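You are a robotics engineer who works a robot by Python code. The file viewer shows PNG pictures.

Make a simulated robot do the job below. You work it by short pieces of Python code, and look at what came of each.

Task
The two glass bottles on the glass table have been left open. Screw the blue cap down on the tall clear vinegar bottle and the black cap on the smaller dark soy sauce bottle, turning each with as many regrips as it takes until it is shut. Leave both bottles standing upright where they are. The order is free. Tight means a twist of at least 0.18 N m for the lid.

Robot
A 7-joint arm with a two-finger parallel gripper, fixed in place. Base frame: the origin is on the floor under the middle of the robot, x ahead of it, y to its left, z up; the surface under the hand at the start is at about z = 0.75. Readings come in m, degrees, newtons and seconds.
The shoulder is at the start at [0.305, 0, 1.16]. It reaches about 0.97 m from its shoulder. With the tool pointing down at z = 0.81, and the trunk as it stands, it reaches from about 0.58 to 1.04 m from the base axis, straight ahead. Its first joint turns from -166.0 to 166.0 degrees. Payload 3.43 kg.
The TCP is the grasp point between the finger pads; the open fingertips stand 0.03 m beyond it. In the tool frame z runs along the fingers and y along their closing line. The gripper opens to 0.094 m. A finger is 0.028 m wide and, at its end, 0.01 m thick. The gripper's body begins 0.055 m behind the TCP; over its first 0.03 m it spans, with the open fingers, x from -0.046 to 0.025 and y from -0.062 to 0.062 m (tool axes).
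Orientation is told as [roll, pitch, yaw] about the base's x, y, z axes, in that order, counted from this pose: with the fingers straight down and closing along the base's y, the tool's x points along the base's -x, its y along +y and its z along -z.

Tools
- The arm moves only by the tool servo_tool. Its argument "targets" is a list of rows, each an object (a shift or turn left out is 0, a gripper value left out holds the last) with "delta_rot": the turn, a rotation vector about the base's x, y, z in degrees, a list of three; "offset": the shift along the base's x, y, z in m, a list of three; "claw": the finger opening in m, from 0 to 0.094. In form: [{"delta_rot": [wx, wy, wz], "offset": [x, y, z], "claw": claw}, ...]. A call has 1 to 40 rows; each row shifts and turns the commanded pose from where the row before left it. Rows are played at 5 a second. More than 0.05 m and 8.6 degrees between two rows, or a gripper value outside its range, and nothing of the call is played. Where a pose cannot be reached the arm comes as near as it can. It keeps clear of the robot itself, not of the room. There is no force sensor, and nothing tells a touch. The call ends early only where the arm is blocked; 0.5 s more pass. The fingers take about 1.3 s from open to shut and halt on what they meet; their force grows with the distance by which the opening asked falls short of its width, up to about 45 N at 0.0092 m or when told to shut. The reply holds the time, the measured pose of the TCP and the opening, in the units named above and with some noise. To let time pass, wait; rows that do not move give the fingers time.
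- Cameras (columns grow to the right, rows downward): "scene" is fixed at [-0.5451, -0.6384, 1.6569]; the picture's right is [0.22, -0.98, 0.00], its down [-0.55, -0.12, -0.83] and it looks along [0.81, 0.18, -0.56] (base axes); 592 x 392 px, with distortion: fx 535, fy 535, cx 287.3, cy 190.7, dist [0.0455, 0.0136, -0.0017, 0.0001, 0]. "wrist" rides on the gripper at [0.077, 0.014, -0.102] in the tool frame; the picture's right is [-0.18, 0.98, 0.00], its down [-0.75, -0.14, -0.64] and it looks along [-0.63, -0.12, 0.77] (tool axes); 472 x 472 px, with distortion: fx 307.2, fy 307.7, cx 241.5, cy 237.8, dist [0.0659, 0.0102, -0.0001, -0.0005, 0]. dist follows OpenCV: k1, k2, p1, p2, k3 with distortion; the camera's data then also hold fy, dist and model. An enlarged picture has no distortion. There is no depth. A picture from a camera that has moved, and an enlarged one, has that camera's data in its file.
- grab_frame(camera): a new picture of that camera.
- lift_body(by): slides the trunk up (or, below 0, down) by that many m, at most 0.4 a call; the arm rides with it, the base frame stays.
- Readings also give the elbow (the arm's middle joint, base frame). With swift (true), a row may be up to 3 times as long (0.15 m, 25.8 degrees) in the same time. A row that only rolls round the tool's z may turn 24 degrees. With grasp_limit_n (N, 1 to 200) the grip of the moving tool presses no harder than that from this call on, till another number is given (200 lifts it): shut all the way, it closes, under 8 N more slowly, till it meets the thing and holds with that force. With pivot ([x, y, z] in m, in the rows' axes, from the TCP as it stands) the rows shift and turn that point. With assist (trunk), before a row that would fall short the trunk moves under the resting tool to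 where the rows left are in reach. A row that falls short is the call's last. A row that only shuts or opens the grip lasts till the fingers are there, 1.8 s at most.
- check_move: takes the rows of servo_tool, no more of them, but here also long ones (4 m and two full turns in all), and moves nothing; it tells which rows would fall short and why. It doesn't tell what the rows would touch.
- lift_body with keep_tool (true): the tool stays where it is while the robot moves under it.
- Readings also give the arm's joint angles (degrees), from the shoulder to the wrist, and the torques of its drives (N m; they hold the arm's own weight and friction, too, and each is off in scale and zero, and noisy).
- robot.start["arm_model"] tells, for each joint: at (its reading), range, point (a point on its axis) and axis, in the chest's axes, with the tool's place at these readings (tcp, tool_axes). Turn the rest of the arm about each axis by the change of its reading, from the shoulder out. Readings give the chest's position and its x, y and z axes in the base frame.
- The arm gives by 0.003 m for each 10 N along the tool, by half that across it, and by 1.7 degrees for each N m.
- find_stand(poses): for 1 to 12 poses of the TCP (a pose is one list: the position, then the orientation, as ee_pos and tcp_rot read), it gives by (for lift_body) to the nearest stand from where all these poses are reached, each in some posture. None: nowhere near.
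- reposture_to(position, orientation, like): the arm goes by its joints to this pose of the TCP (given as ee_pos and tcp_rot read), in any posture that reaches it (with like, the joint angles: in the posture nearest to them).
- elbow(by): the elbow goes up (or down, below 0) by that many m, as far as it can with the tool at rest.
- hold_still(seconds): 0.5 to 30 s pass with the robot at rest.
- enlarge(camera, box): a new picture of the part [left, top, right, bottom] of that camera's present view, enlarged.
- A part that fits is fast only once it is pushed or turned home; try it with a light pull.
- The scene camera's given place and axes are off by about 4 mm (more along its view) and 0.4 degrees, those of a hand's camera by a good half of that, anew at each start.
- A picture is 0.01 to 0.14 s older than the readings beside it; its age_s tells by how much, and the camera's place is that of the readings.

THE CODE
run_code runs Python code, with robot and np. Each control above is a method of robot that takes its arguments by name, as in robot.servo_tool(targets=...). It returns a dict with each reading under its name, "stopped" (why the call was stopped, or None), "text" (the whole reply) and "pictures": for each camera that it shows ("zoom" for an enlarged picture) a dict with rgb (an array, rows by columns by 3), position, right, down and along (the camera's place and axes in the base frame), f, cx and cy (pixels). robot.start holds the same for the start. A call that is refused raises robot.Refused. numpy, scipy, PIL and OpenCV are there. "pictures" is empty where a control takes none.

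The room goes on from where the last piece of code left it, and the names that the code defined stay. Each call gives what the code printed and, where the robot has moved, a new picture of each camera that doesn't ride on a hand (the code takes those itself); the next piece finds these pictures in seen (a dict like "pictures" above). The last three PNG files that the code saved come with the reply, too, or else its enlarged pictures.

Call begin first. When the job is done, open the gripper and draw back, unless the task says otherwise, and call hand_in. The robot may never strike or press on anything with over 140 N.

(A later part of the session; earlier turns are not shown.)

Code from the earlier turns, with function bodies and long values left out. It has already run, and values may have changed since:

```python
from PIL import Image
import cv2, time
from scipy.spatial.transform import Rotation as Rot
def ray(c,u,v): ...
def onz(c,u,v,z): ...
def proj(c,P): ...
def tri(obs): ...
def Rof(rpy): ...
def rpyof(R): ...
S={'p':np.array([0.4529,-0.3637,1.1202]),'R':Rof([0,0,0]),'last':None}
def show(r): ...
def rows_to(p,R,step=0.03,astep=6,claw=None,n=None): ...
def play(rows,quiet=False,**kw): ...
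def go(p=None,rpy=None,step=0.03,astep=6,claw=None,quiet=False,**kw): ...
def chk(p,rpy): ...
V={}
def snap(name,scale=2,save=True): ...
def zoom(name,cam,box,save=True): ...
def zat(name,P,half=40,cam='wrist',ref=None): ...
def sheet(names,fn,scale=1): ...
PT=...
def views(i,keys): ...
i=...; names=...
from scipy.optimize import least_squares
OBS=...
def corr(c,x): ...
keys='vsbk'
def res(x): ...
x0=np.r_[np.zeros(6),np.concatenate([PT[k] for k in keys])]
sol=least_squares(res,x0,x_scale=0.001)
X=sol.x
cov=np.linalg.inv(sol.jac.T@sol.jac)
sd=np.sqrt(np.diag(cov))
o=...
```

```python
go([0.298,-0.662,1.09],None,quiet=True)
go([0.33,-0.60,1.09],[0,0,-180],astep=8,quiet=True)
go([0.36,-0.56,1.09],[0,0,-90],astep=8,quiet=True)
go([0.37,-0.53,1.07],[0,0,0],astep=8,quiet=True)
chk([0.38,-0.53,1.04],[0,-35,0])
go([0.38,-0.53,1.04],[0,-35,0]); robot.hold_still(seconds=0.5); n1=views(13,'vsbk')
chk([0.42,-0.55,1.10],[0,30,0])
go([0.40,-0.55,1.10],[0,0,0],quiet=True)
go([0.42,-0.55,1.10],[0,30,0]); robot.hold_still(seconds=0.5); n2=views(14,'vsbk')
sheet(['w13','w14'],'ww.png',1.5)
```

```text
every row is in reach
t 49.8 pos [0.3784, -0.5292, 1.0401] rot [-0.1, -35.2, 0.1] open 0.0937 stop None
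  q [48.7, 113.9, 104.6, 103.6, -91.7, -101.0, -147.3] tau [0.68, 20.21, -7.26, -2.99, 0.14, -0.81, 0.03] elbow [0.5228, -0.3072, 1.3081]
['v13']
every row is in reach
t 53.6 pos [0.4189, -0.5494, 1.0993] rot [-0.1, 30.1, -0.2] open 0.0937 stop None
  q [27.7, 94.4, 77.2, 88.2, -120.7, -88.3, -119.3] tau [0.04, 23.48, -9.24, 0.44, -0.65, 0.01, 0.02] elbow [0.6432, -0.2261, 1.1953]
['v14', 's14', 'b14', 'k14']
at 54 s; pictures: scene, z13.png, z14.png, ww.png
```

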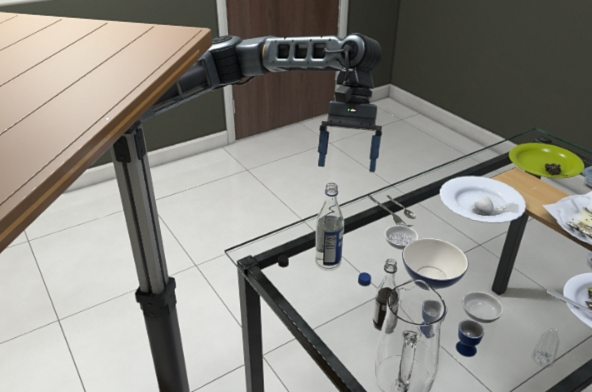

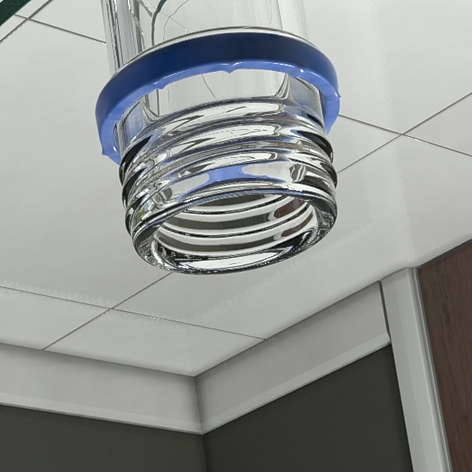

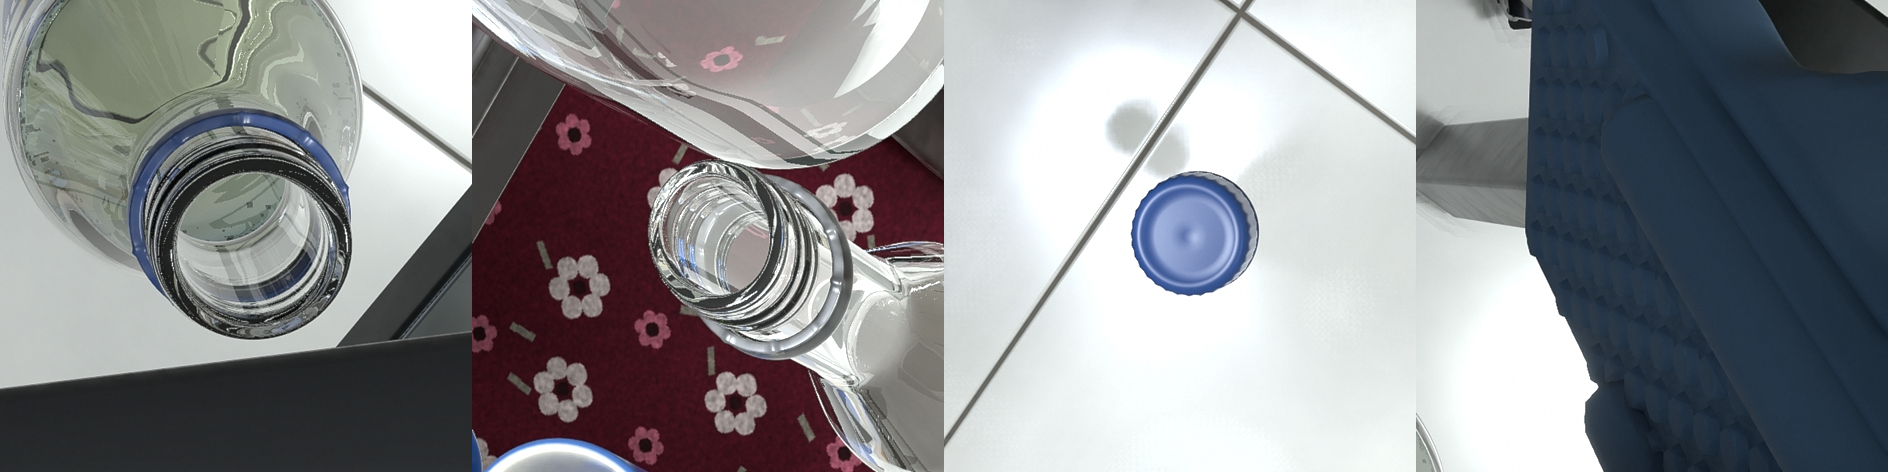

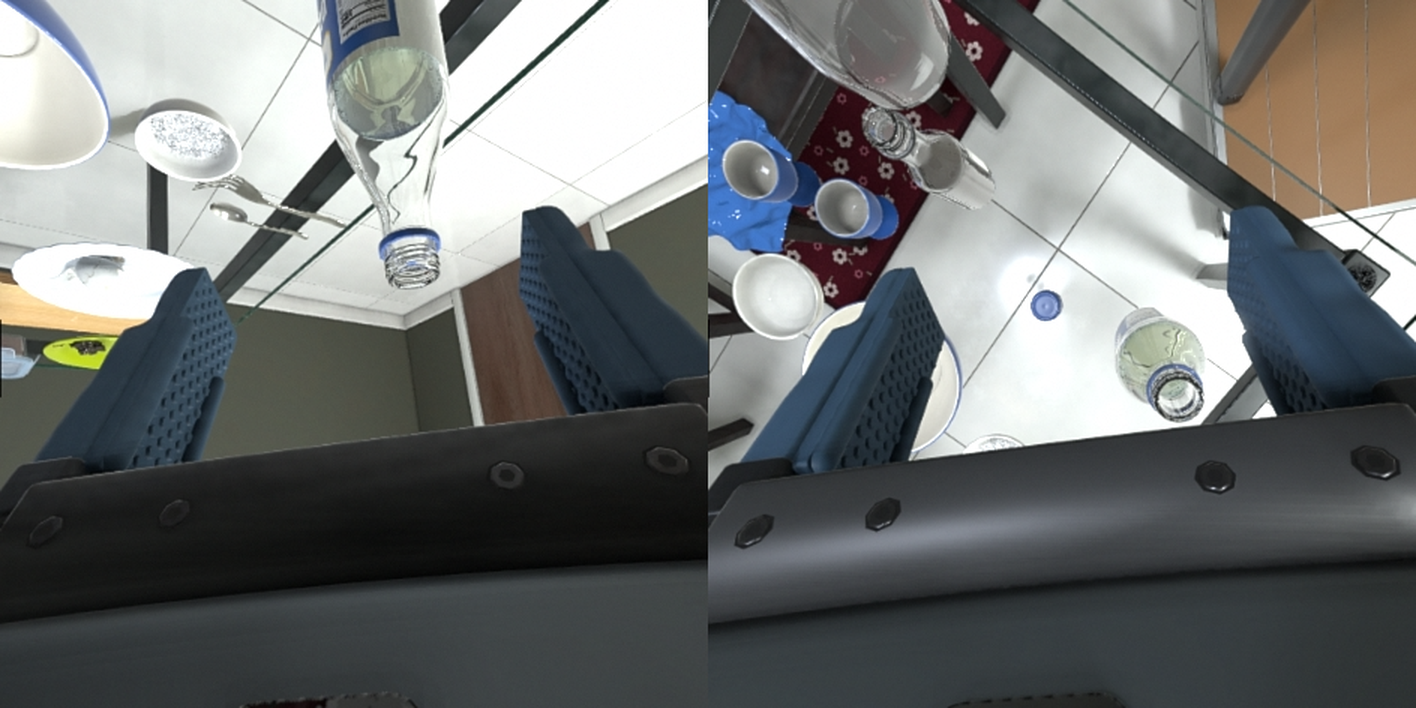

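```python
OBS+=[('v','v13',236,231),('v','v14',258,247),('s','s14',717-472,236),('b','b14',1188-944,236)]
sol=least_squares(res,X,x_scale=0.001); X=sol.x
print('t',X[:3],'r',np.degrees(X[3:6])); 
cov=np.linalg.inv(sol.jac.T@sol.jac); sd=np.sqrt(np.diag(cov)); print(sd[:3],np.degrees(sd[3:6]))
for j,k in enumerate(keys): PT[k]=X[6+3*j:9+3*j].copy(); print(k,PT[k],sd[6+3*j:9+3*j])
for o,e in zip(OBS,res(X)[:-6].reshape(-1,2)): print(o[1],e.round(1),end='; ')
def circ(P,r,n=90):
    a=np.linspace(0,2*np.pi,n); return np.array(P)+r*np.stack([np.cos(a),np.sin(a),0*a],1)
def over(n,curves,sc=2,wrist=True):
    c=corr(V[n],X) if wrist else V[n]
    im=cv2.resize(c['rgb'],None,fx=sc,fy=sc,interpolation=cv2.INTER_CUBIC)
    cols=[(255,0,0),(0,200,0),(255,200,0),(255,0,255),(0,255,255)]
    for j,C in enumerate(curves):
        p=(proj(c,C)+0.5)*sc-0.5
        for q in p: cv2.circle(im,(int(round(q[0])),int(round(q[1]))),1,cols[j%5],-1)
    return im
def dz(P,z): return np.array(P)+[0,0,z]
a=over('v13',[circ(PT['v'],0.0128),circ(dz(PT['v'],-0.017),0.016)])[:800,100:844]
b=over('b12',[circ(PT['b'],0.0155),circ(dz(PT['b'],-0.017),0.016)])[:800,100:844]
Image.fromarray(np.concatenate([a,b],1)).save('o1.png')
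a=over('s14',[circ(PT['s'],0.0108),circ(dz(PT['s'],-0.016),0.0135)])[:800,200:844]
b=over('k5',[circ(PT['k'],0.0135),circ(dz(PT['k'],-0.016),0.014)])[:800,100:844]
Image.fromarray(np.concatenate([a,b],1)).save('o2.png')
```

```text
t [-0.0007 -0.0005  0.0034] r [ 0.0488 -0.0628 -0.0883]
[0.0004 0.0007 0.0009] [0.1039 0.0901 0.1026]
v [ 0.4741 -0.5114  0.9814] [0.0003 0.0002 0.0008]
s [ 0.2982 -0.6608  0.9322] [0.0002 0.0002 0.0009]
b [ 0.4244 -0.6078  0.768 ] [0.0003 0.0003 0.0013]
k [ 0.4454 -0.4019  0.7649] [0.0005 0.001  0.0028]
v1 [-1.   1.3]; v5 [-1.2 -0.3]; v6 [1.2 0.8]; v7 [0.5 1. ]; v8 [-0.3  0.4]; s2 [1.9 1.2]; s3 [-1.1 -1.3]; s4 [ 1.1 -1.3]; s9 [ 0.5 -1.4]; s10 [0.3 0.9]; s11 [0.4 1.4]; s12 [-1.6 -0.6]; b1 [-0.  -0.3]; b2 [1.1 1.5]; b3 [-1.6  0.6]; b5 [-0.2 -0.5]; b7 [1.3 0.4]; b8 [ 0.3 -0.4]; b9 [ 0.4 -0.8]; b12 [-0.8 -0.2]; k1 [-1.   0.2]; k5 [-0.6 -0.6]; k6 [1.3 0.5]; v13 [ 1.5 -1.2]; v14 [-1.5 -0.5]; s14 [-0.3 -0.4]; b14 [-0.1 -0.5];
at 54 s; pictures: o1.png, o2.png
```

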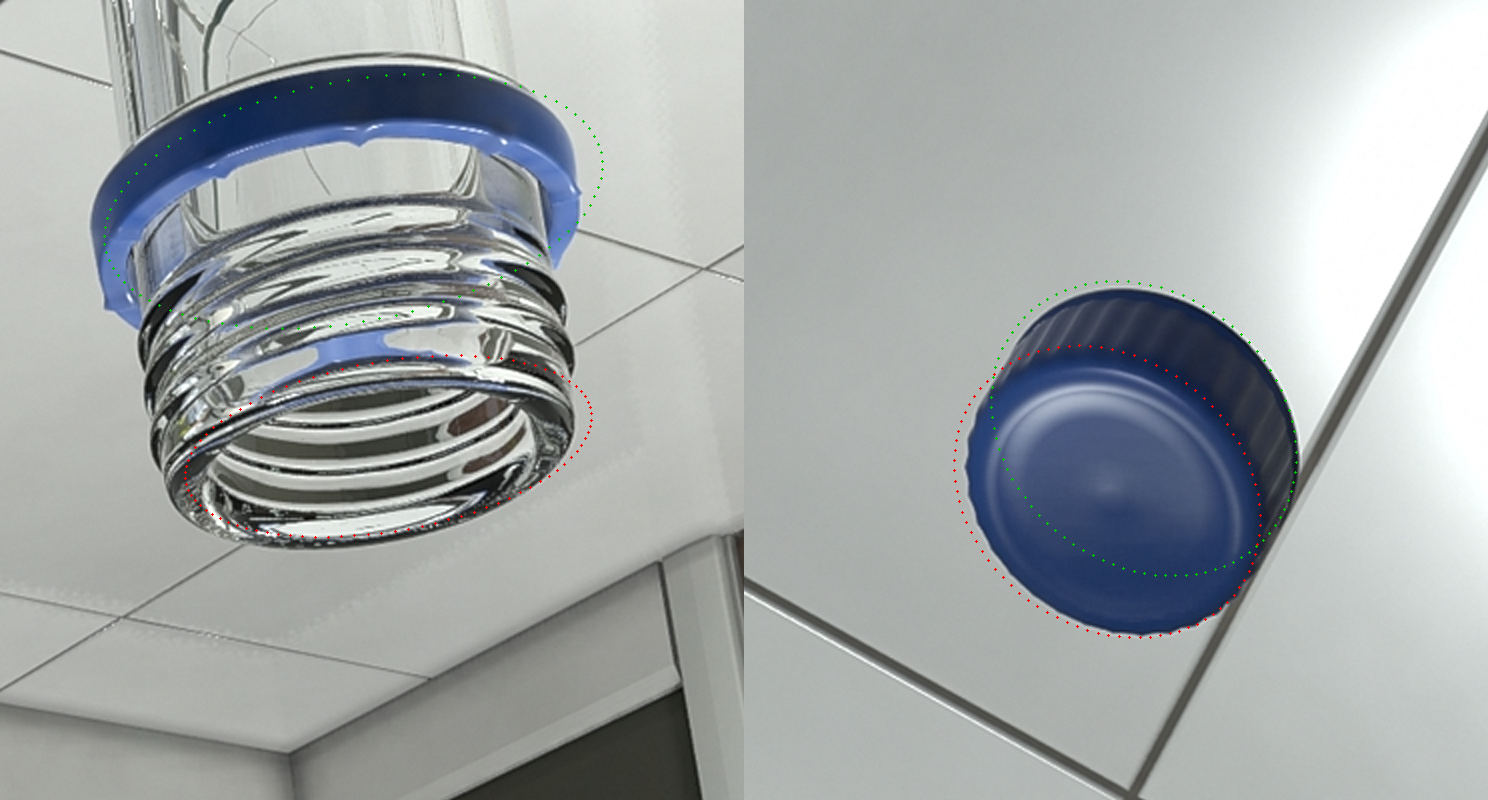

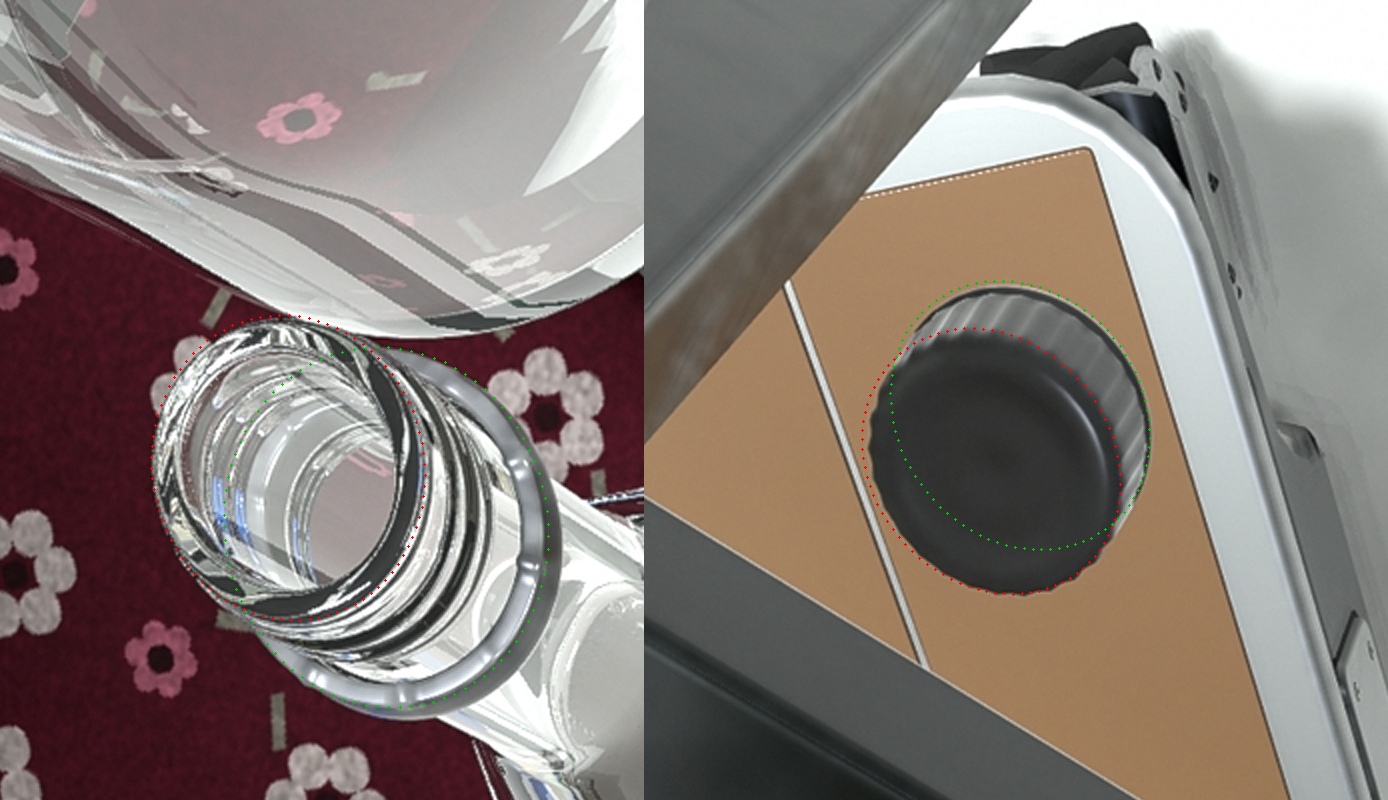

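```python
go([0.42,-0.56,1.10],[0,0,0],quiet=True)
r=robot.elbow(by=0.15); show(r); print(r['text'])
zoom('h0','scene',[270,0,430,170])
go(None,[0,0,-90],astep=8)
zoom('h1','scene',[270,0,430,170])
Image.fromarray(np.concatenate([V['h0']['rgb'][:,110:480],V['h1']['rgb'][:,110:480]],1)).resize((1480,786),Image.LANCZOS).save('h.png')
```

```text
t 56.3 pos [0.4184, -0.5583, 1.1004] rot [0.2, 0.0, -0.2] open 0.0937 stop None
  q [35.0, 117.2, 97.7, 91.0, -117.3, -82.9, -122.2] tau [0.49, 21.23, -8.24, -4.02, -0.15, -0.23, 0.09] elbow [0.5772, -0.2372, 1.3339]
t: 56.3
ee_pos: [0.4184, -0.5583, 1.1004]
tcp_rot: [0.2, 0.0, -0.2]
opening: 0.0937
joint angles: [35.0, 117.2, 97.7, 91.0, -117.3, -82.9, -122.2]
joint torques: [0.49, 21.23, -8.24, -4.02, -0.15, -0.23, 0.09]
elbow: [0.5772, -0.2372, 1.3339]
out of reach, approached as far as the arm can: row 1
trunk travel left (down, up): [-0.271, 0.219]
chest position: [0.3065, -0.0011, 1.1536]
chest axes: [[1.0, 0.0, -0.0013], [0.0, 1.0, 0.0007], [0.0013, -0.0007, 1.0]]
t 59.2 pos [0.4187, -0.5584, 1.1006] rot [-0.3, 0.1, -90.0] open 0.0937 stop None
  q [34.7, 104.8, 83.9, 91.0, -105.1, -95.6, -37.3] tau [0.82, 22.92, -8.41, -2.23, -0.14, -0.17, 0.0] elbow [0.6027, -0.2483, 1.2605]
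at 59 s; pictures: scene, h0.png, h1.png, h.png
```

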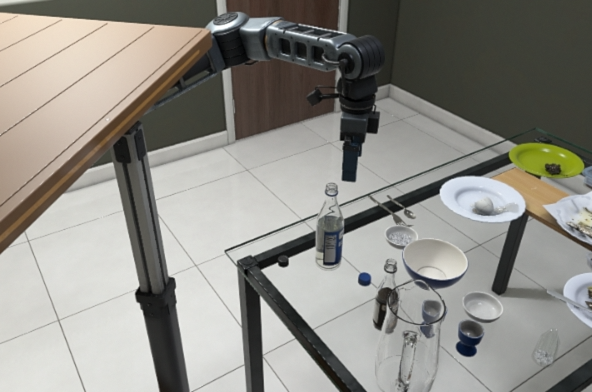

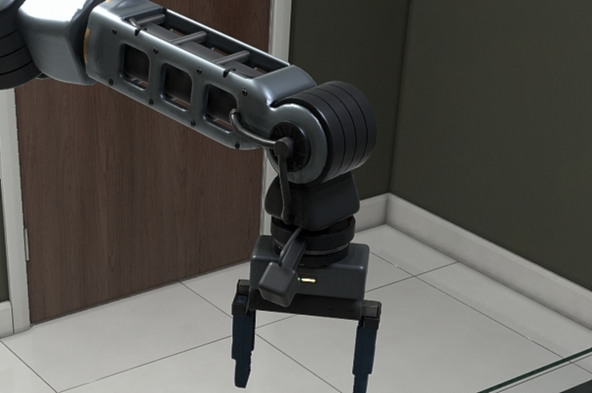

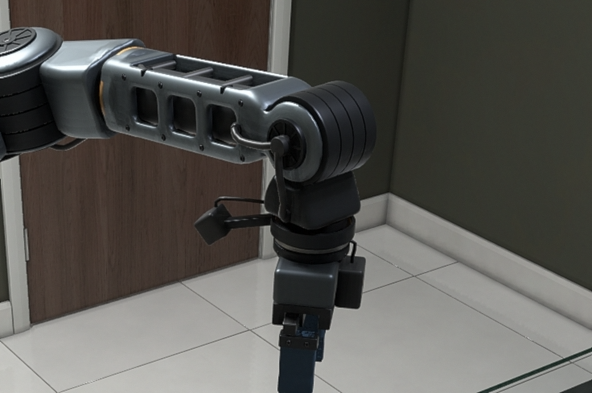

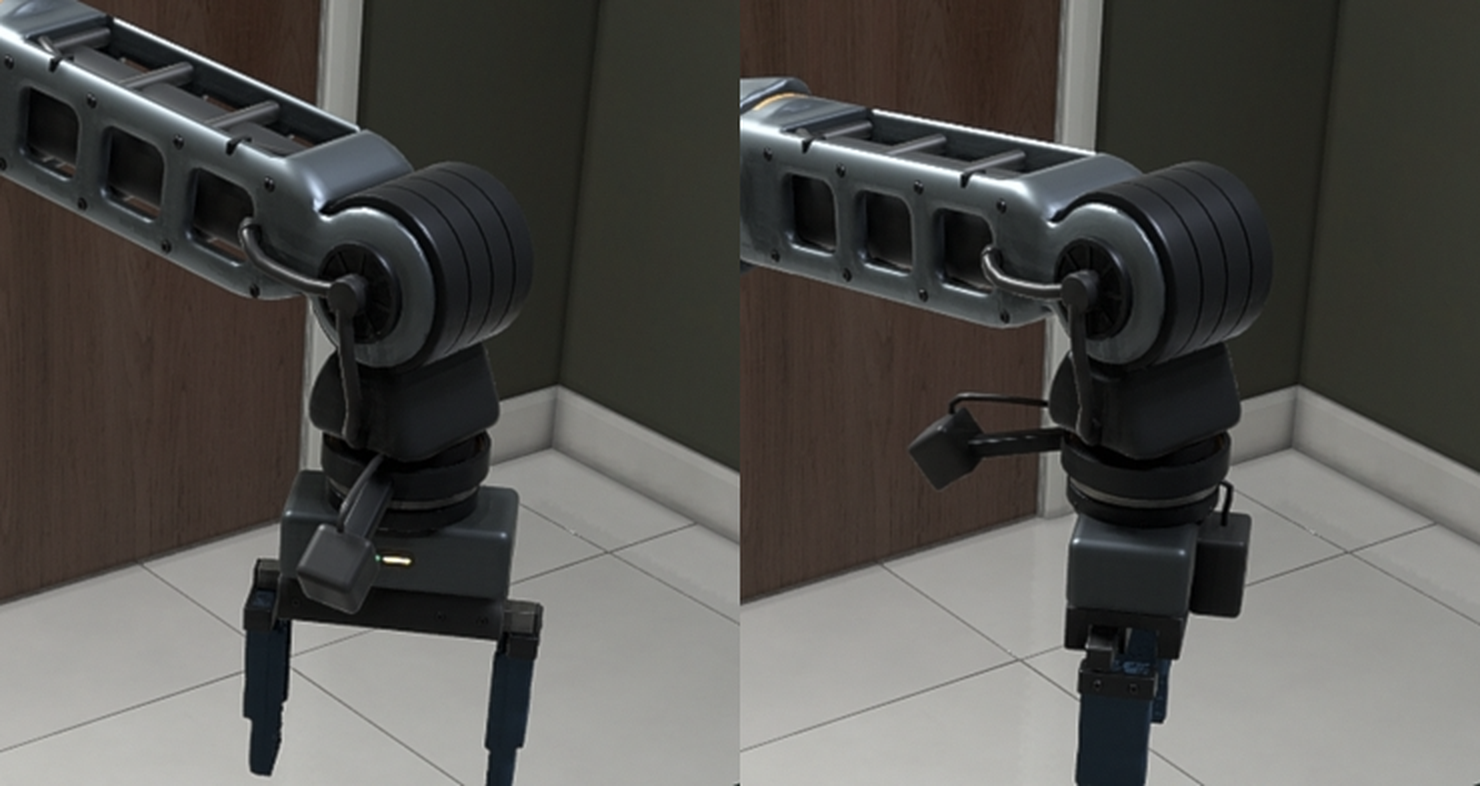

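```python
AM=robot.start['arm_model']
def fk(q,chest):
    Rm=np.eye(3);t=np.zeros(3);pts=[];axs=[]
    for j in range(7):
        p=Rm@np.array(AM['point'][j])+t; a=Rm@np.array(AM['axis'][j]); a/=np.linalg.norm(a)
        pts.append(p+chest);axs.append(a)
        Q=Rot.from_rotvec(a*np.radians(q[j]-AM['at'][j])).as_matrix()
        Rm=Q@Rm; t=Q@(t-p)+p
    return Rm@np.array(AM['tcp'])+t+chest, Rm@np.array(AM['tool_axes']).T, np.array(pts),np.array(axs)
r=S['last']; print(fk(r['joint angles'],np.array(r['chest position']))[0],r['ee_pos'])
def ik(p,R,chest,q3,q0):
    def f(x):
        q=np.r_[x[:2],q3,x[2:]]; P,Rr,_,_=fk(q,chest)
        return np.r_[(P-p)*100,Rot.from_matrix(Rr@R.T).as_rotvec()*10]
    s=least_squares(f,np.r_[q0[:2],q0[3:]]); x=s.x
    return np.r_[x[:2],q3,x[2:]],s.cost
def segdist(P,a,b):
    t=np.clip((P-a)@(b-a)/((b-a)@(b-a)),0,1); return np.linalg.norm(a+t*(b-a)-P)
for cz in (1.16,1.26,1.32,1.37):
    for q3 in (80,100,120,140):
        q,c=ik(np.array([0.4244,-0.6078,0.7835]),Rof([0,0,63]),np.array([0.3066,-0.001,cz]),q3,np.array([40,90,q3,70,-100,-70,160.]))
        _,_,pts,_=fk(q,np.array([0.3066,-0.001,cz]))
        print(cz,q.round(0),round(c,4),pts[3].round(3),'axis-to-mouth',round(min(segdist(P,pts[4],pts[5]) for P in circ(PT['v'],0.013,12)),3))
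```

```text
[ 0.4172 -0.5582  1.1024] [0.4187, -0.5584, 1.1006]
1.16 [ 42.  63.  80.  77. -62. -93. 181.] 0.0 [ 0.55  -0.271  0.988] axis-to-mouth 0.002
1.16 [ 42.  78. 100.  77. -80. -78. 176.] 0.0 [ 0.572 -0.291  1.071] axis-to-mouth 0.027
1.16 [ 47.  92. 120.  77. -99. -61. 176.] 0.0 [ 0.556 -0.318  1.155] axis-to-mouth 0.053
1.16 [  56.  102.  140.   77. -121.  -47.  182.] 0.0 [ 0.509 -0.345  1.218] axis-to-mouth 0.071
1.26 [ 45.  56.  80.  67. -55. -85. 187.] 0.0 [ 0.518 -0.265  1.041] axis-to-mouth 0.016
1.26 [ 45.  68. 100.  67. -73. -73. 180.] 0.0 [ 0.542 -0.289  1.104] axis-to-mouth 0.035
1.26 [ 49.  80. 120.  67. -92. -59. 178.] 0.0 [ 0.536 -0.321  1.173] axis-to-mouth 0.056
1.26 [  57.   90.  140.   67. -115.  -45.  183.] 0.0 [ 0.501 -0.353  1.23 ] axis-to-mouth 0.073
1.32 [ 48.  53.  80.  58. -53. -78. 190.] 0.0 [ 0.494 -0.268  1.084] axis-to-mouth 0.029
1.32 [ 48.  63. 100.  58. -71. -68. 185.] 0.0 [ 0.514 -0.291  1.133] axis-to-mouth 0.042
1.32 [ 52.  73. 120.  58. -91. -56. 183.] 0.0 [ 0.512 -0.322  1.187] axis-to-mouth 0.059
1.32 [  59.   82.  140.   58. -114.  -44.  186.] 0.0 [ 0.484 -0.353  1.234] axis-to-mouth 0.074
1.37 [ 53.  51.  80.  47. -54. -71. 194.] 0.0 [ 0.467 -0.278  1.126] axis-to-mouth 0.042
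1.37 [ 53.  59. 100.  47. -72. -63. 190.] 0.0 [ 0.482 -0.298  1.161] axis-to-mouth 0.051
1.37 [ 56.  68. 120.  47. -93. -53. 188.] 0.0 [ 0.48  -0.323  1.201] axis-to-mouth 0.064
1.37 [  62.   74.  140.   47. -116.  -44.  192.] 0.0 [ 0.459 -0.349  1.235] axis-to-mouth 0.075
at 59 s; pictures: none, as the robot has not moved
```

```python
def clear(r):
    _,_,pts,_=fk(r['joint angles'],np.array(r['chest position']))
    return round(min(segdist(P,pts[4],pts[5]) for P in circ(PT['v'],0.013,12)),3)
def sync(r):
    S['last']=r; print('cmd-meas',(S['p']-np.array(r['ee_pos'])).round(4))
go([0.4244,-0.6078,1.05],[0,0,-27],astep=8,claw=0.052)
r=robot.lift_body(by=0.18,keep_tool=True); show(r); print(r['text']); sync(r)
r=robot.elbow(by=0.1); show(r); sync(r)
c=snap('w15',save=False)
p=np.array(r['ee_pos']);Rm=Rof(r['tcp_rot']);h=r['opening']/2
cur=[]
for s in (1,-1):
    L=[[x,s*h,0.03] for x in np.linspace(-.014,.014,15)]+[[x,s*h,z] for x in(-.014,.014) for z in np.linspace(-0.02,0.03,26)]+[[0.014,s*(h+y),0.03] for y in np.linspace(0,.01,6)]
    cur.append(p+np.array(L)@Rm.T)
Image.fromarray(over('w15',cur,sc=4)[400:1200,400:1500]).save('f.png')
```

```text
t 61.2 pos [0.4223, -0.6065, 1.0504] rot [0.1, 0.4, -26.9] open 0.0518 stop None
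  q [40.4, 103.8, 92.2, 81.6, -104.3, -90.0, -94.9] tau [0.66, 24.06, -8.48, -0.57, -0.07, -0.14, 0.01] elbow [0.5764, -0.2845, 1.2477]
t 64.5 pos [0.4224, -0.606, 1.0507] rot [0.1, 0.4, -27.0] open 0.0518 stop None
  q [41.3, 91.2, 103.0, 82.8, -93.1, -77.3, -96.5] tau [0.52, 25.06, -8.7, -0.18, -0.24, -0.23, 0.05] elbow [0.5818, -0.296, 1.3334]
t: 64.5
ee_pos: [0.4224, -0.606, 1.0507]
tcp_rot: [0.1, 0.4, -27.0]
opening: 0.0518
joint angles: [41.3, 91.2, 103.0, 82.8, -93.1, -77.3, -96.5]
joint torques: [0.52, 25.06, -8.7, -0.18, -0.24, -0.23, 0.05]
elbow: [0.5818, -0.296, 1.3334]
trunk travel left (down, up): [-0.451, 0.039]
chest position: [0.3073, -0.0006, 1.3338]
chest axes: [[1.0, 0.0, -0.0014], [0.0, 1.0, 0.0009], [0.0014, -0.0009, 1.0]]
cmd-meas [ 0.002  -0.0018 -0.0007]
t 65.8 pos [0.4227, -0.6061, 1.0502] rot [-0.1, 0.3, -27.1] open 0.0518 stop None
  q [48.3, 106.2, 125.5, 82.8, -114.2, -58.8, -91.9] tau [-0.17, 25.21, -6.91, -3.34, -0.08, -0.33, 0.08] elbow [0.5469, -0.3113, 1.428]
cmd-meas [ 0.0017 -0.0017 -0.0002]
at 66 s; pictures: scene, f.png
```

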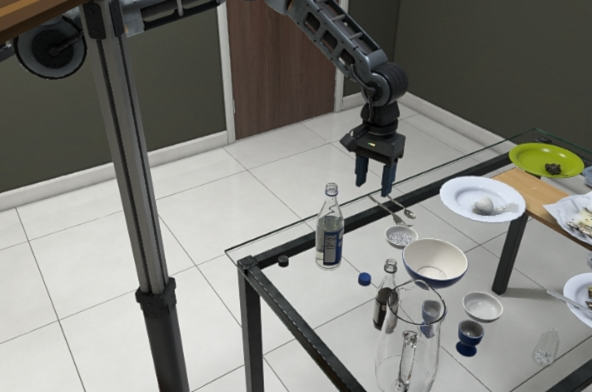

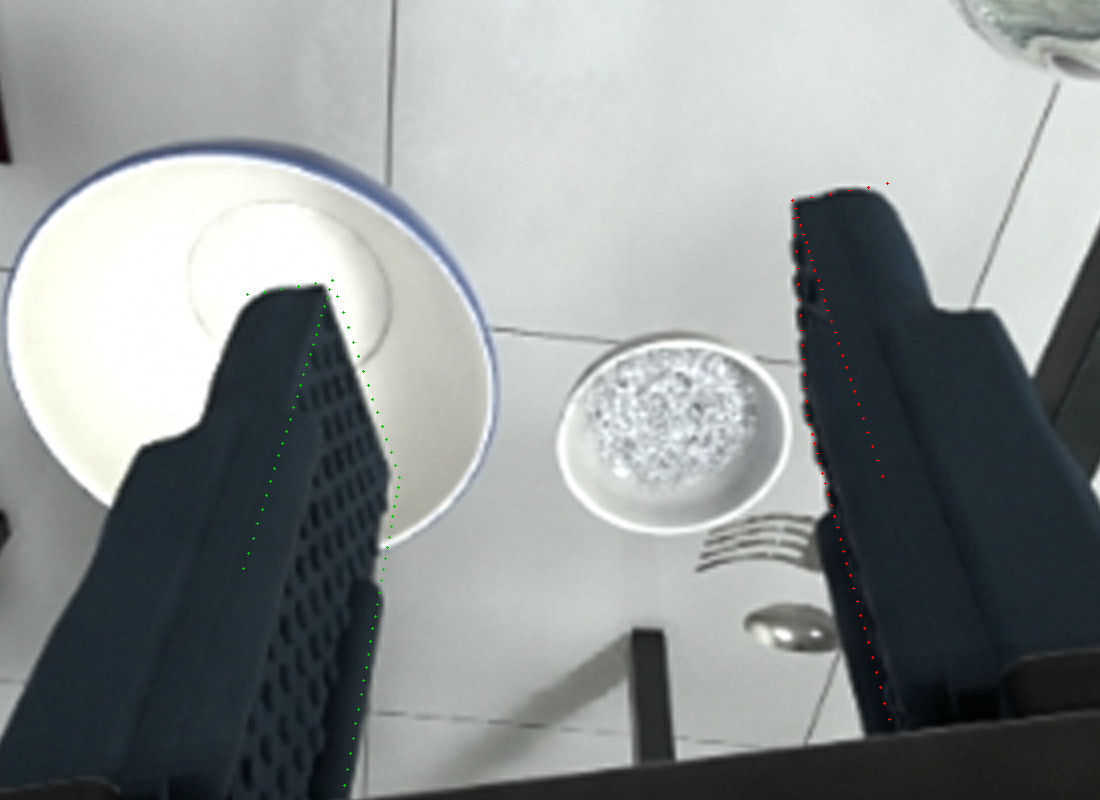

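```python
def meas(n=4):
    rs=[robot.hold_still(seconds=0.5) for _ in range(n)]
    S['last']=rs[-1]
    return np.mean([x['ee_pos'] for x in rs],0), Rot.from_matrix([Rof(x['tcp_rot']) for x in rs]).mean().as_matrix(), np.mean([x['joint torques'] for x in rs],0), rs
tgt=PT['b'][:2]+[0.0018,-0.0016]
for z in (1.0,0.95,0.91,0.88,0.85):
    r=go([*tgt,z],None,step=0.025,quiet=True); print(z,r['ee_pos'],r['joint angles'],r['elbow'],clear(r))
    if r['joint angles'][2]<122:
        r=robot.elbow(by=0.04); print('  elbow',r['joint angles'],r['elbow'],clear(r))
p,Rm,tau,rs=meas(); print(p,rpyof(Rm),tau); print(np.std([x['ee_pos'] for x in rs],0),np.std([x['tcp_rot'] for x in rs],0),np.std([x['joint torques'] for x in rs],0))
snap('w16'); zoom('h','scene',[290,130,430,300])
```

```text
1.0 [0.4238, -0.6075, 0.9994] [48.5, 100.2, 125.2, 80.2, -109.0, -58.1, -92.9] [0.5424, -0.3218, 1.3843] 0.245
0.95 [0.425, -0.6089, 0.9508] [48.9, 93.5, 124.8, 76.4, -103.6, -57.4, -93.1] [0.546, -0.3253, 1.341] 0.2
0.91 [0.4244, -0.6076, 0.909] [49.9, 89.0, 125.5, 72.9, -101.1, -56.1, -92.6] [0.5399, -0.3303, 1.3114] 0.165
0.88 [0.4254, -0.6078, 0.8795] [49.9, 85.8, 124.4, 70.5, -98.4, -56.3, -92.1] [0.5375, -0.3265, 1.2818] 0.141
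0.85 [0.4251, -0.6065, 0.8485] [50.9, 82.1, 124.5, 66.7, -97.1, -55.4, -90.8] [0.5307, -0.3259, 1.2566] 0.115
[ 0.4251 -0.6065  0.849 ] [  0.1   0.4 -27. ] [ 0.2725 25.72   -6.3025 -0.62   -0.14   -0.2475  0.0925]
[0. 0. 0.] [0. 0. 0.] [0.0792 0.3177 0.2199 0.3168 0.0394 0.046  0.0444]
at 72 s; pictures: scene, w16.png, h.png
```

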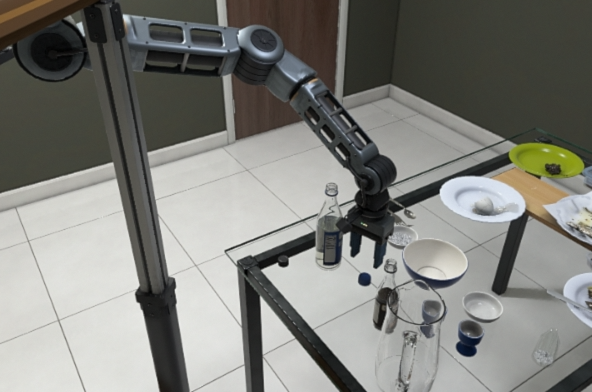

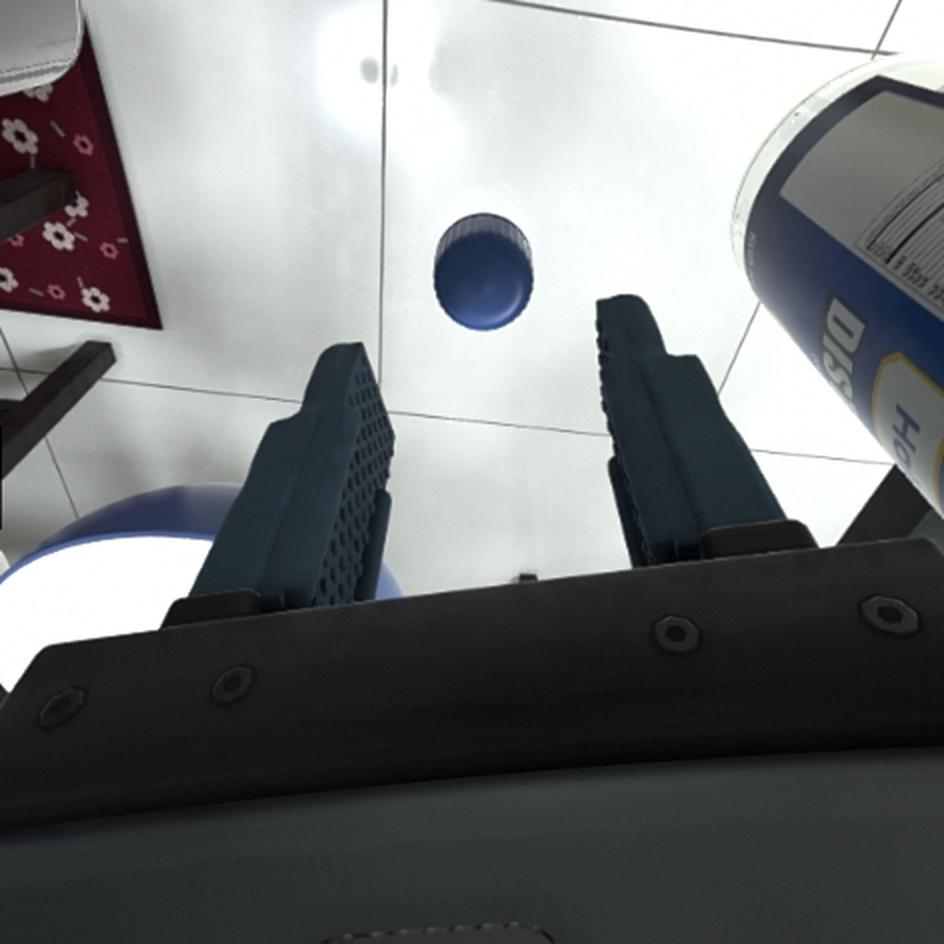

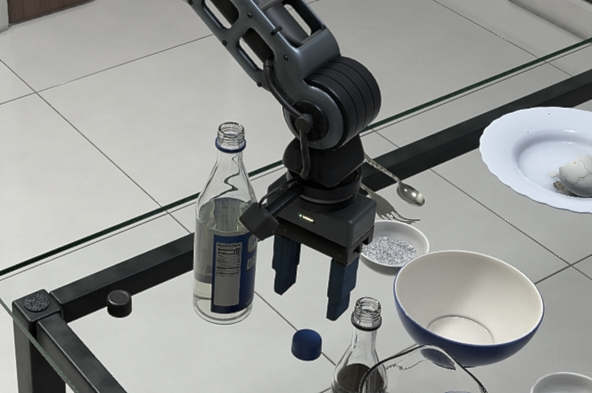

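```python
r=go([*tgt,0.82],None,step=0.02,quiet=True); print(r['ee_pos'],r['joint angles'],r['elbow'],clear(r))
if r['joint angles'][2]<130:
    r=robot.elbow(by=0.03); print('  elbow',r['joint angles'],r['elbow'],clear(r))
r=robot.hold_still(seconds=0.5); show(r); S['last']=r
c=snap('w17',save=False); z=zat('b17',PT['b'],half=45,ref=c)
def totool(c,r):
    p=np.array(r['ee_pos']);Rm=Rof(r['tcp_rot']); d=dict(c)
    d['position']=Rm.T@(np.array(c['position'])-p)
    for k in('right','down','along'): d[k]=Rm.T@np.array(c[k])
    return d
print({k:v for k,v in totool(c,r).items() if k!='rgb'})
Image.fromarray(over('b17',[circ(PT['b'],0.015),circ(dz(PT['b'],-0.0175),0.0152)])).save('o1.png')
```

```text
[0.4246, -0.608, 0.8214] [52.1, 78.6, 124.3, 62.6, -95.8, -54.5, -89.2] [0.5193, -0.3295, 1.2288] 0.093
  elbow [56.9, 84.1, 136.7, 62.5, -109.8, -46.4, -86.9] [0.5, -0.3514, 1.2626] 0.099
t 74.4 pos [0.4246, -0.6084, 0.8211] rot [0.1, 0.4, -27.0] open 0.0518 stop None
  q [56.9, 84.0, 136.5, 62.5, -109.8, -46.6, -86.9] tau [0.38, 25.97, -5.63, -2.35, -0.11, -0.3, 0.05] elbow [0.5, -0.3514, 1.2626]
{'position': array([ 0.0778,  0.0148, -0.1004]), 'right': array([-0.1835,  0.9831,  0.001 ]), 'down': array([-0.7529, -0.1398, -0.6431]), 'along': array([-0.6321, -0.1187,  0.7658]), 'f': 307.2, 'cx': 241.5, 'cy': 237.8, 'fy': 307.7, 'dist': array([ 0.0659,  0.0102, -0.0001, -0.0005,  0.    ]), 'model': 'radial', 'age_s': 0.024}
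at 74 s; pictures: scene, o1.png
```

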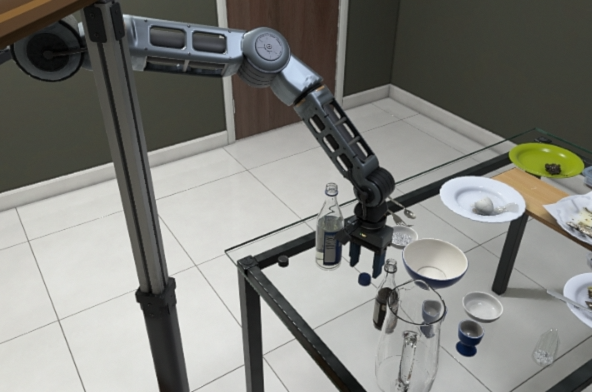

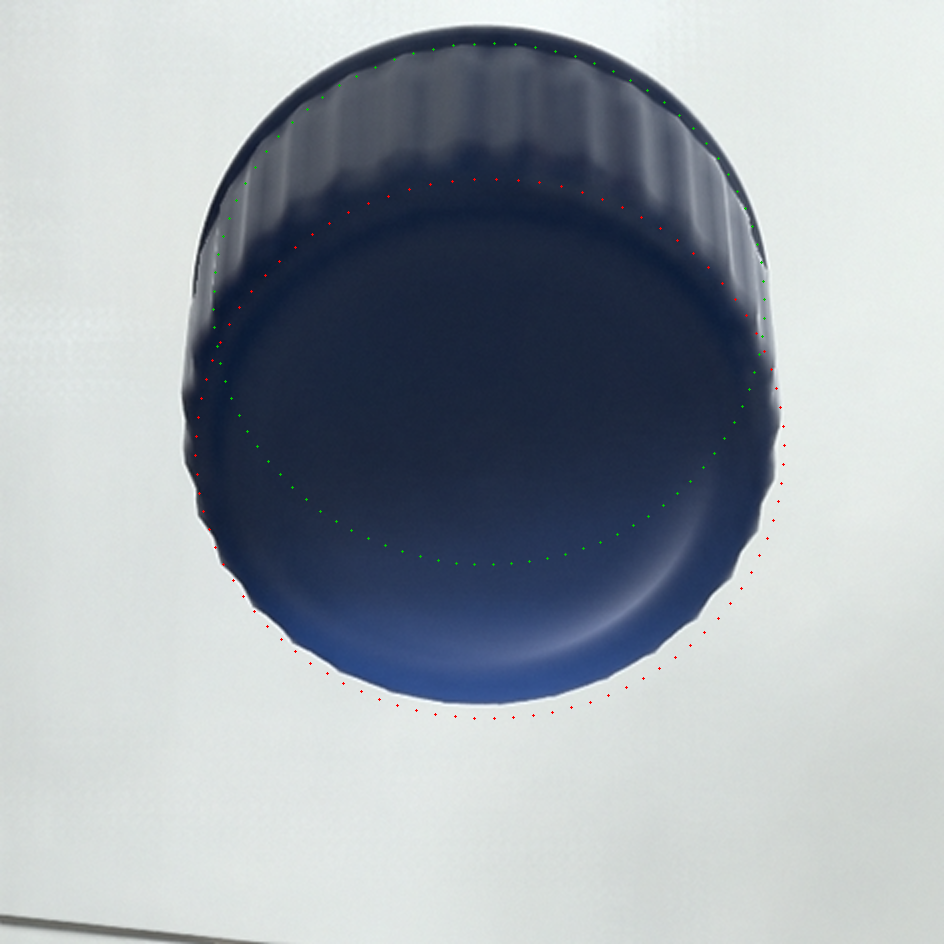

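```python
CT=[]
def camlog():
    r=robot.hold_still(seconds=0.5); c=robot.grab_frame(camera='wrist')['pictures']['wrist']; d=totool(c,r); CT.append(d); S['last']=r
    print('meas',r['ee_pos'],r['tcp_rot'],'cmd',S['p'],rpyof(S['R']).round(2),'cam in tool',d['position'],d['along'])
    return r,c
r=go([tgt[0]-0.0002,tgt[1],0.80],[-0.1,-0.3,-27],step=0.012,quiet=True); print(r['joint angles'],clear(r)); camlog()
r=go([tgt[0]-0.0002,tgt[1],0.7845],None,step=0.008,quiet=True); print(r['joint angles'],clear(r)); r,c=camlog()
V['w18']=c; zoom('b18','wrist',[150,120,350,320],save=False)
Image.fromarray(over('b18',[circ(PT['b'],0.015),circ(dz(PT['b'],-0.0175),0.0152),circ([*r['ee_pos'][:2],0.768],0.015)])).save('o1.png')
zoom('h','scene',[300,170,420,300])
```

```text
[57.0, 80.3, 134.5, 59.0, -106.3, -47.3, -86.7] 0.083
meas [0.4244, -0.6082, 0.8001] [0.1, -0.3, -26.9] cmd [ 0.426  -0.6094  0.8   ] [ -0.1  -0.3 -27. ] cam in tool [ 0.0769  0.0154 -0.1011] [-0.63   -0.1201  0.7671]
[56.3, 76.3, 130.2, 55.9, -101.4, -49.3, -86.0] 0.07
meas [0.4243, -0.6078, 0.7834] [0.1, -0.3, -26.9] cmd [ 0.426  -0.6094  0.7845] [ -0.1  -0.3 -27. ] cam in tool [ 0.0764  0.0152 -0.102 ] [-0.6314 -0.1199  0.7661]
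at 77 s; pictures: scene, o1.png, h.png
```

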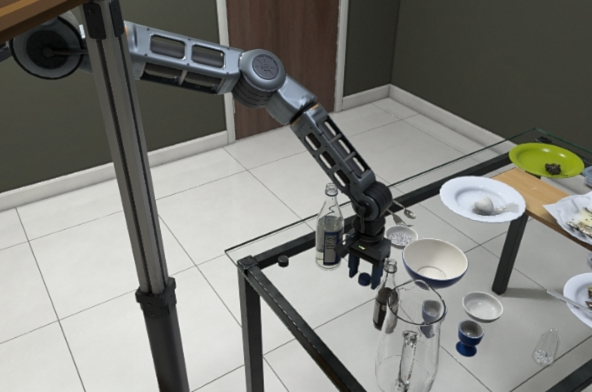

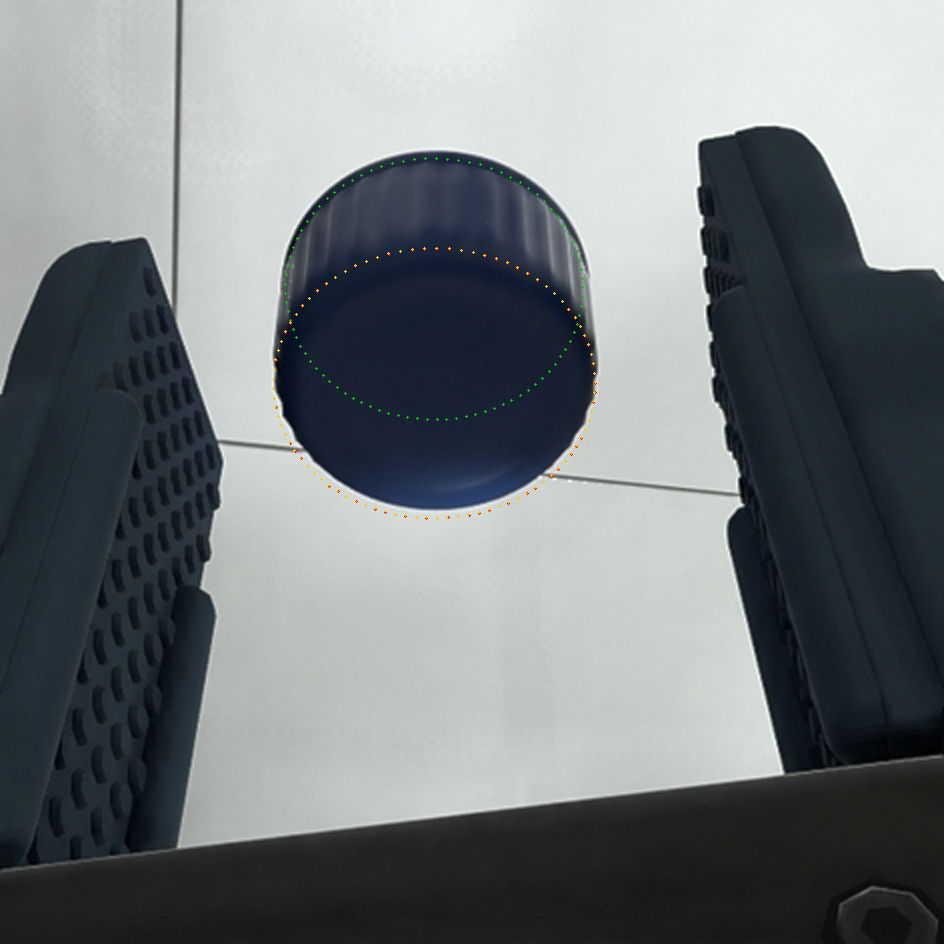

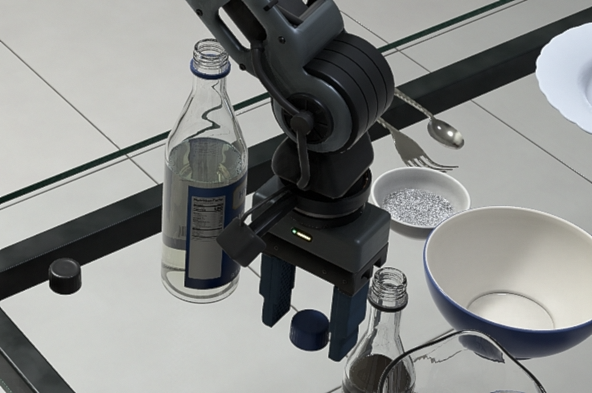

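```python
r=play([{'claw':0.036}]); r=play([{'claw':0.0},{},{}],grasp_limit_n=25)
zoom('b19','wrist',[150,120,350,320],save=False)
r=go(S['p']+[0,0,0.02],None,step=0.01); print(clear(r))
for z in (0.84,0.90):
    r=go([*S['p'][:2],z],None,step=0.02,quiet=True); print(r['joint angles'],clear(r))
r=go([*S['p'][:2],1.05],None,step=0.03)
zoom('b20','wrist',[150,120,350,320],save=False)
sheet(['b19','b20'],'o1.png',1.5)
```

```text
t 77.9 pos [0.4238, -0.6079, 0.7836] rot [0.2, -0.2, -26.9] open 0.0356 stop None
  q [56.3, 76.3, 130.2, 56.0, -101.4, -49.3, -86.1] tau [0.27, 25.53, -5.64, -1.6, -0.16, -0.24, -0.02] elbow [0.496, -0.3384, 1.2185]
t 79.3 pos [0.424, -0.6077, 0.7837] rot [0.1, 0.1, -26.9] open 0.0307 stop None
  q [56.2, 76.3, 130.1, 55.9, -101.6, -49.5, -85.9] tau [-0.06, 25.61, -4.68, -1.4, -0.18, -0.2, 0.15] elbow [0.496, -0.3384, 1.2185]
t 80.3 pos [0.4245, -0.608, 0.805] rot [0.1, 0.1, -26.9] open 0.0307 stop None
  q [53.7, 77.6, 126.4, 60.0, -97.4, -52.5, -88.3] tau [0.15, 25.82, -5.96, -1.74, -0.27, -0.18, 0.11] elbow [0.5123, -0.3336, 1.2243]
0.084
[51.5, 81.3, 125.2, 65.6, -96.7, -54.5, -90.8] 0.11
[49.2, 86.8, 123.2, 72.3, -97.5, -57.6, -93.3] 0.158
t 83.9 pos [0.4241, -0.6088, 1.0492] rot [0.0, -0.2, -27.0] open 0.0307 stop None
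  q [44.8, 101.0, 116.3, 82.7, -105.2, -66.0, -94.7] tau [0.68, 24.78, -8.49, -1.92, -0.22, -0.35, 0.15] elbow [0.5636, -0.3072, 1.3922]
at 84 s; pictures: scene, o1.png
```

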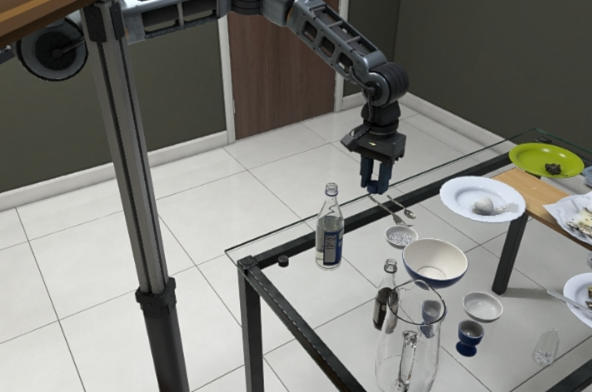

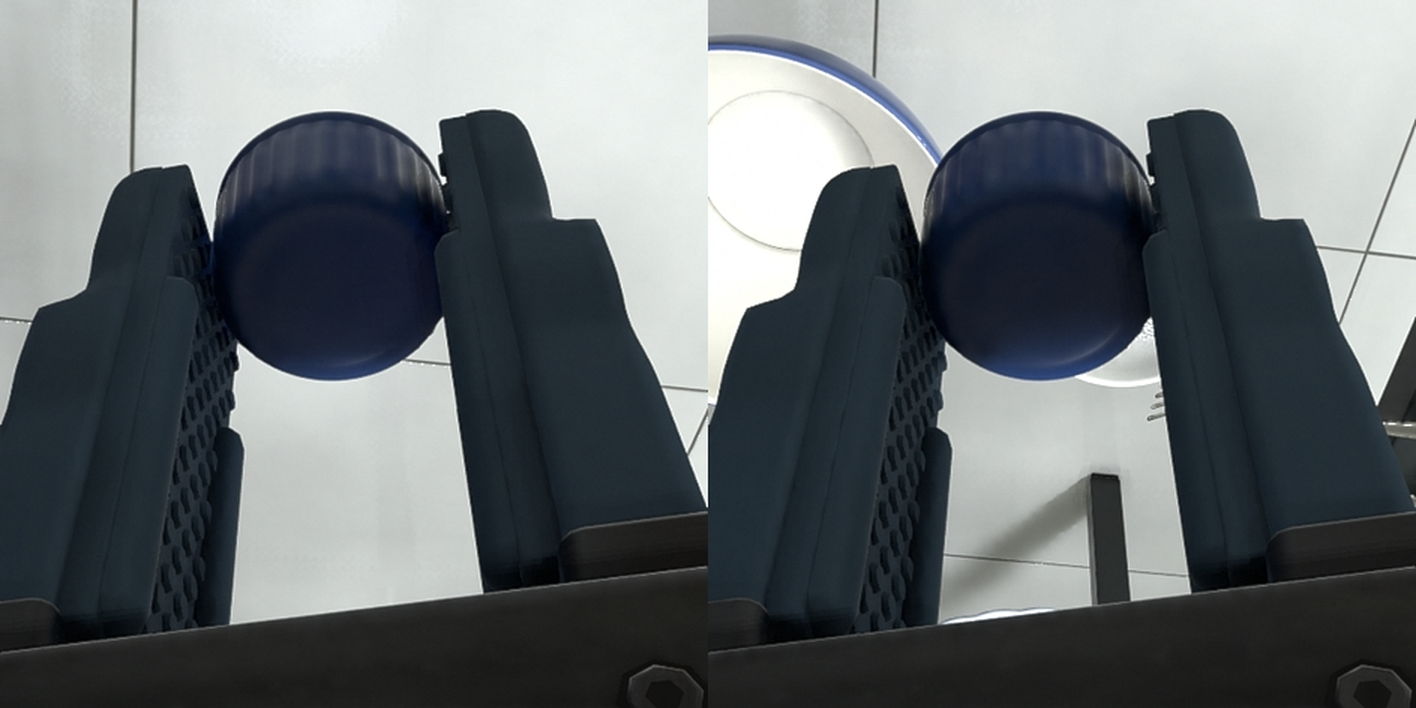

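```python
BV=[301,168,361,272]
zoom('ref_v','scene',BV,save=False); zoom('ref_s','scene',[360,245,420,335],save=False)
off=np.array([0.0016,-0.0015])
tv=PT['v'][:2]+off
go([*tv,1.05],[-0.1,-0.2,-65],step=0.02,astep=8,quiet=True)
go([*tv,1.025],None,step=0.01,quiet=True); r,c=camlog()
zoom('a1','wrist',[180,110,310,240],save=False); zoom('a1s','scene',[306,155,356,205],save=False)
go(None,[-0.1,-0.2,25],astep=8); r,c=camlog(); print(r['text'])
zoom('a2','wrist',[180,110,310,240],save=False); zoom('a2s','scene',[306,155,356,205],save=False)
ims=[]
for n in ('a1','a2'):
    ims.append(over(n,[circ(PT['v'],0.0128),circ(dz(PT['v'],-0.0165),0.0156)],sc=1.5))
Image.fromarray(np.concatenate(ims,1)).save('o1.png'); sheet(['a1s','a2s'],'o2.png')
```

```text
meas [0.4745, -0.5107, 1.026] [-0.3, -0.1, -65.1] cmd [ 0.4757 -0.5129  1.025 ] [ -0.1  -0.2 -65. ] cam in tool [ 0.0762  0.0142 -0.0998] [-0.6314 -0.118   0.7665]
t 89.7 pos [0.4734, -0.5109, 1.0258] rot [0.1, 0.1, 24.9] open 0.0307 stop None
  q [32.6, 104.9, 121.2, 100.5, -101.0, -57.3, -150.7] tau [0.03, 22.96, -8.46, -1.41, -0.19, -0.27, 0.15] elbow [0.6217, -0.2397, 1.4195]
meas [0.4735, -0.5109, 1.0259] [0.1, 0.1, 24.9] cmd [ 0.4757 -0.5129  1.025 ] [-0.1 -0.2 25. ] cam in tool [ 0.0747  0.0145 -0.101 ] [-0.6305 -0.1196  0.7669]
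t: 90.2
ee_pos: [0.4735, -0.5109, 1.0259]
tcp_rot: [0.1, 0.1, 24.9]
opening: 0.0307
joint angles: [32.6, 104.9, 121.2, 100.6, -101.0, -57.3, -150.6]
joint torques: [0.27, 23.03, -7.44, -1.39, -0.09, -0.2, 0.12]
elbow: [0.6217, -0.2397, 1.4195]
trunk travel left (down, up): [-0.451, 0.039]
chest position: [0.3067, -0.0003, 1.3349]
chest axes: [[1.0, 0.0, -0.0014], [0.0, 1.0, 0.0007], [0.0014, -0.0007, 1.0]]
at 90 s; pictures: scene, o1.png, o2.png
```

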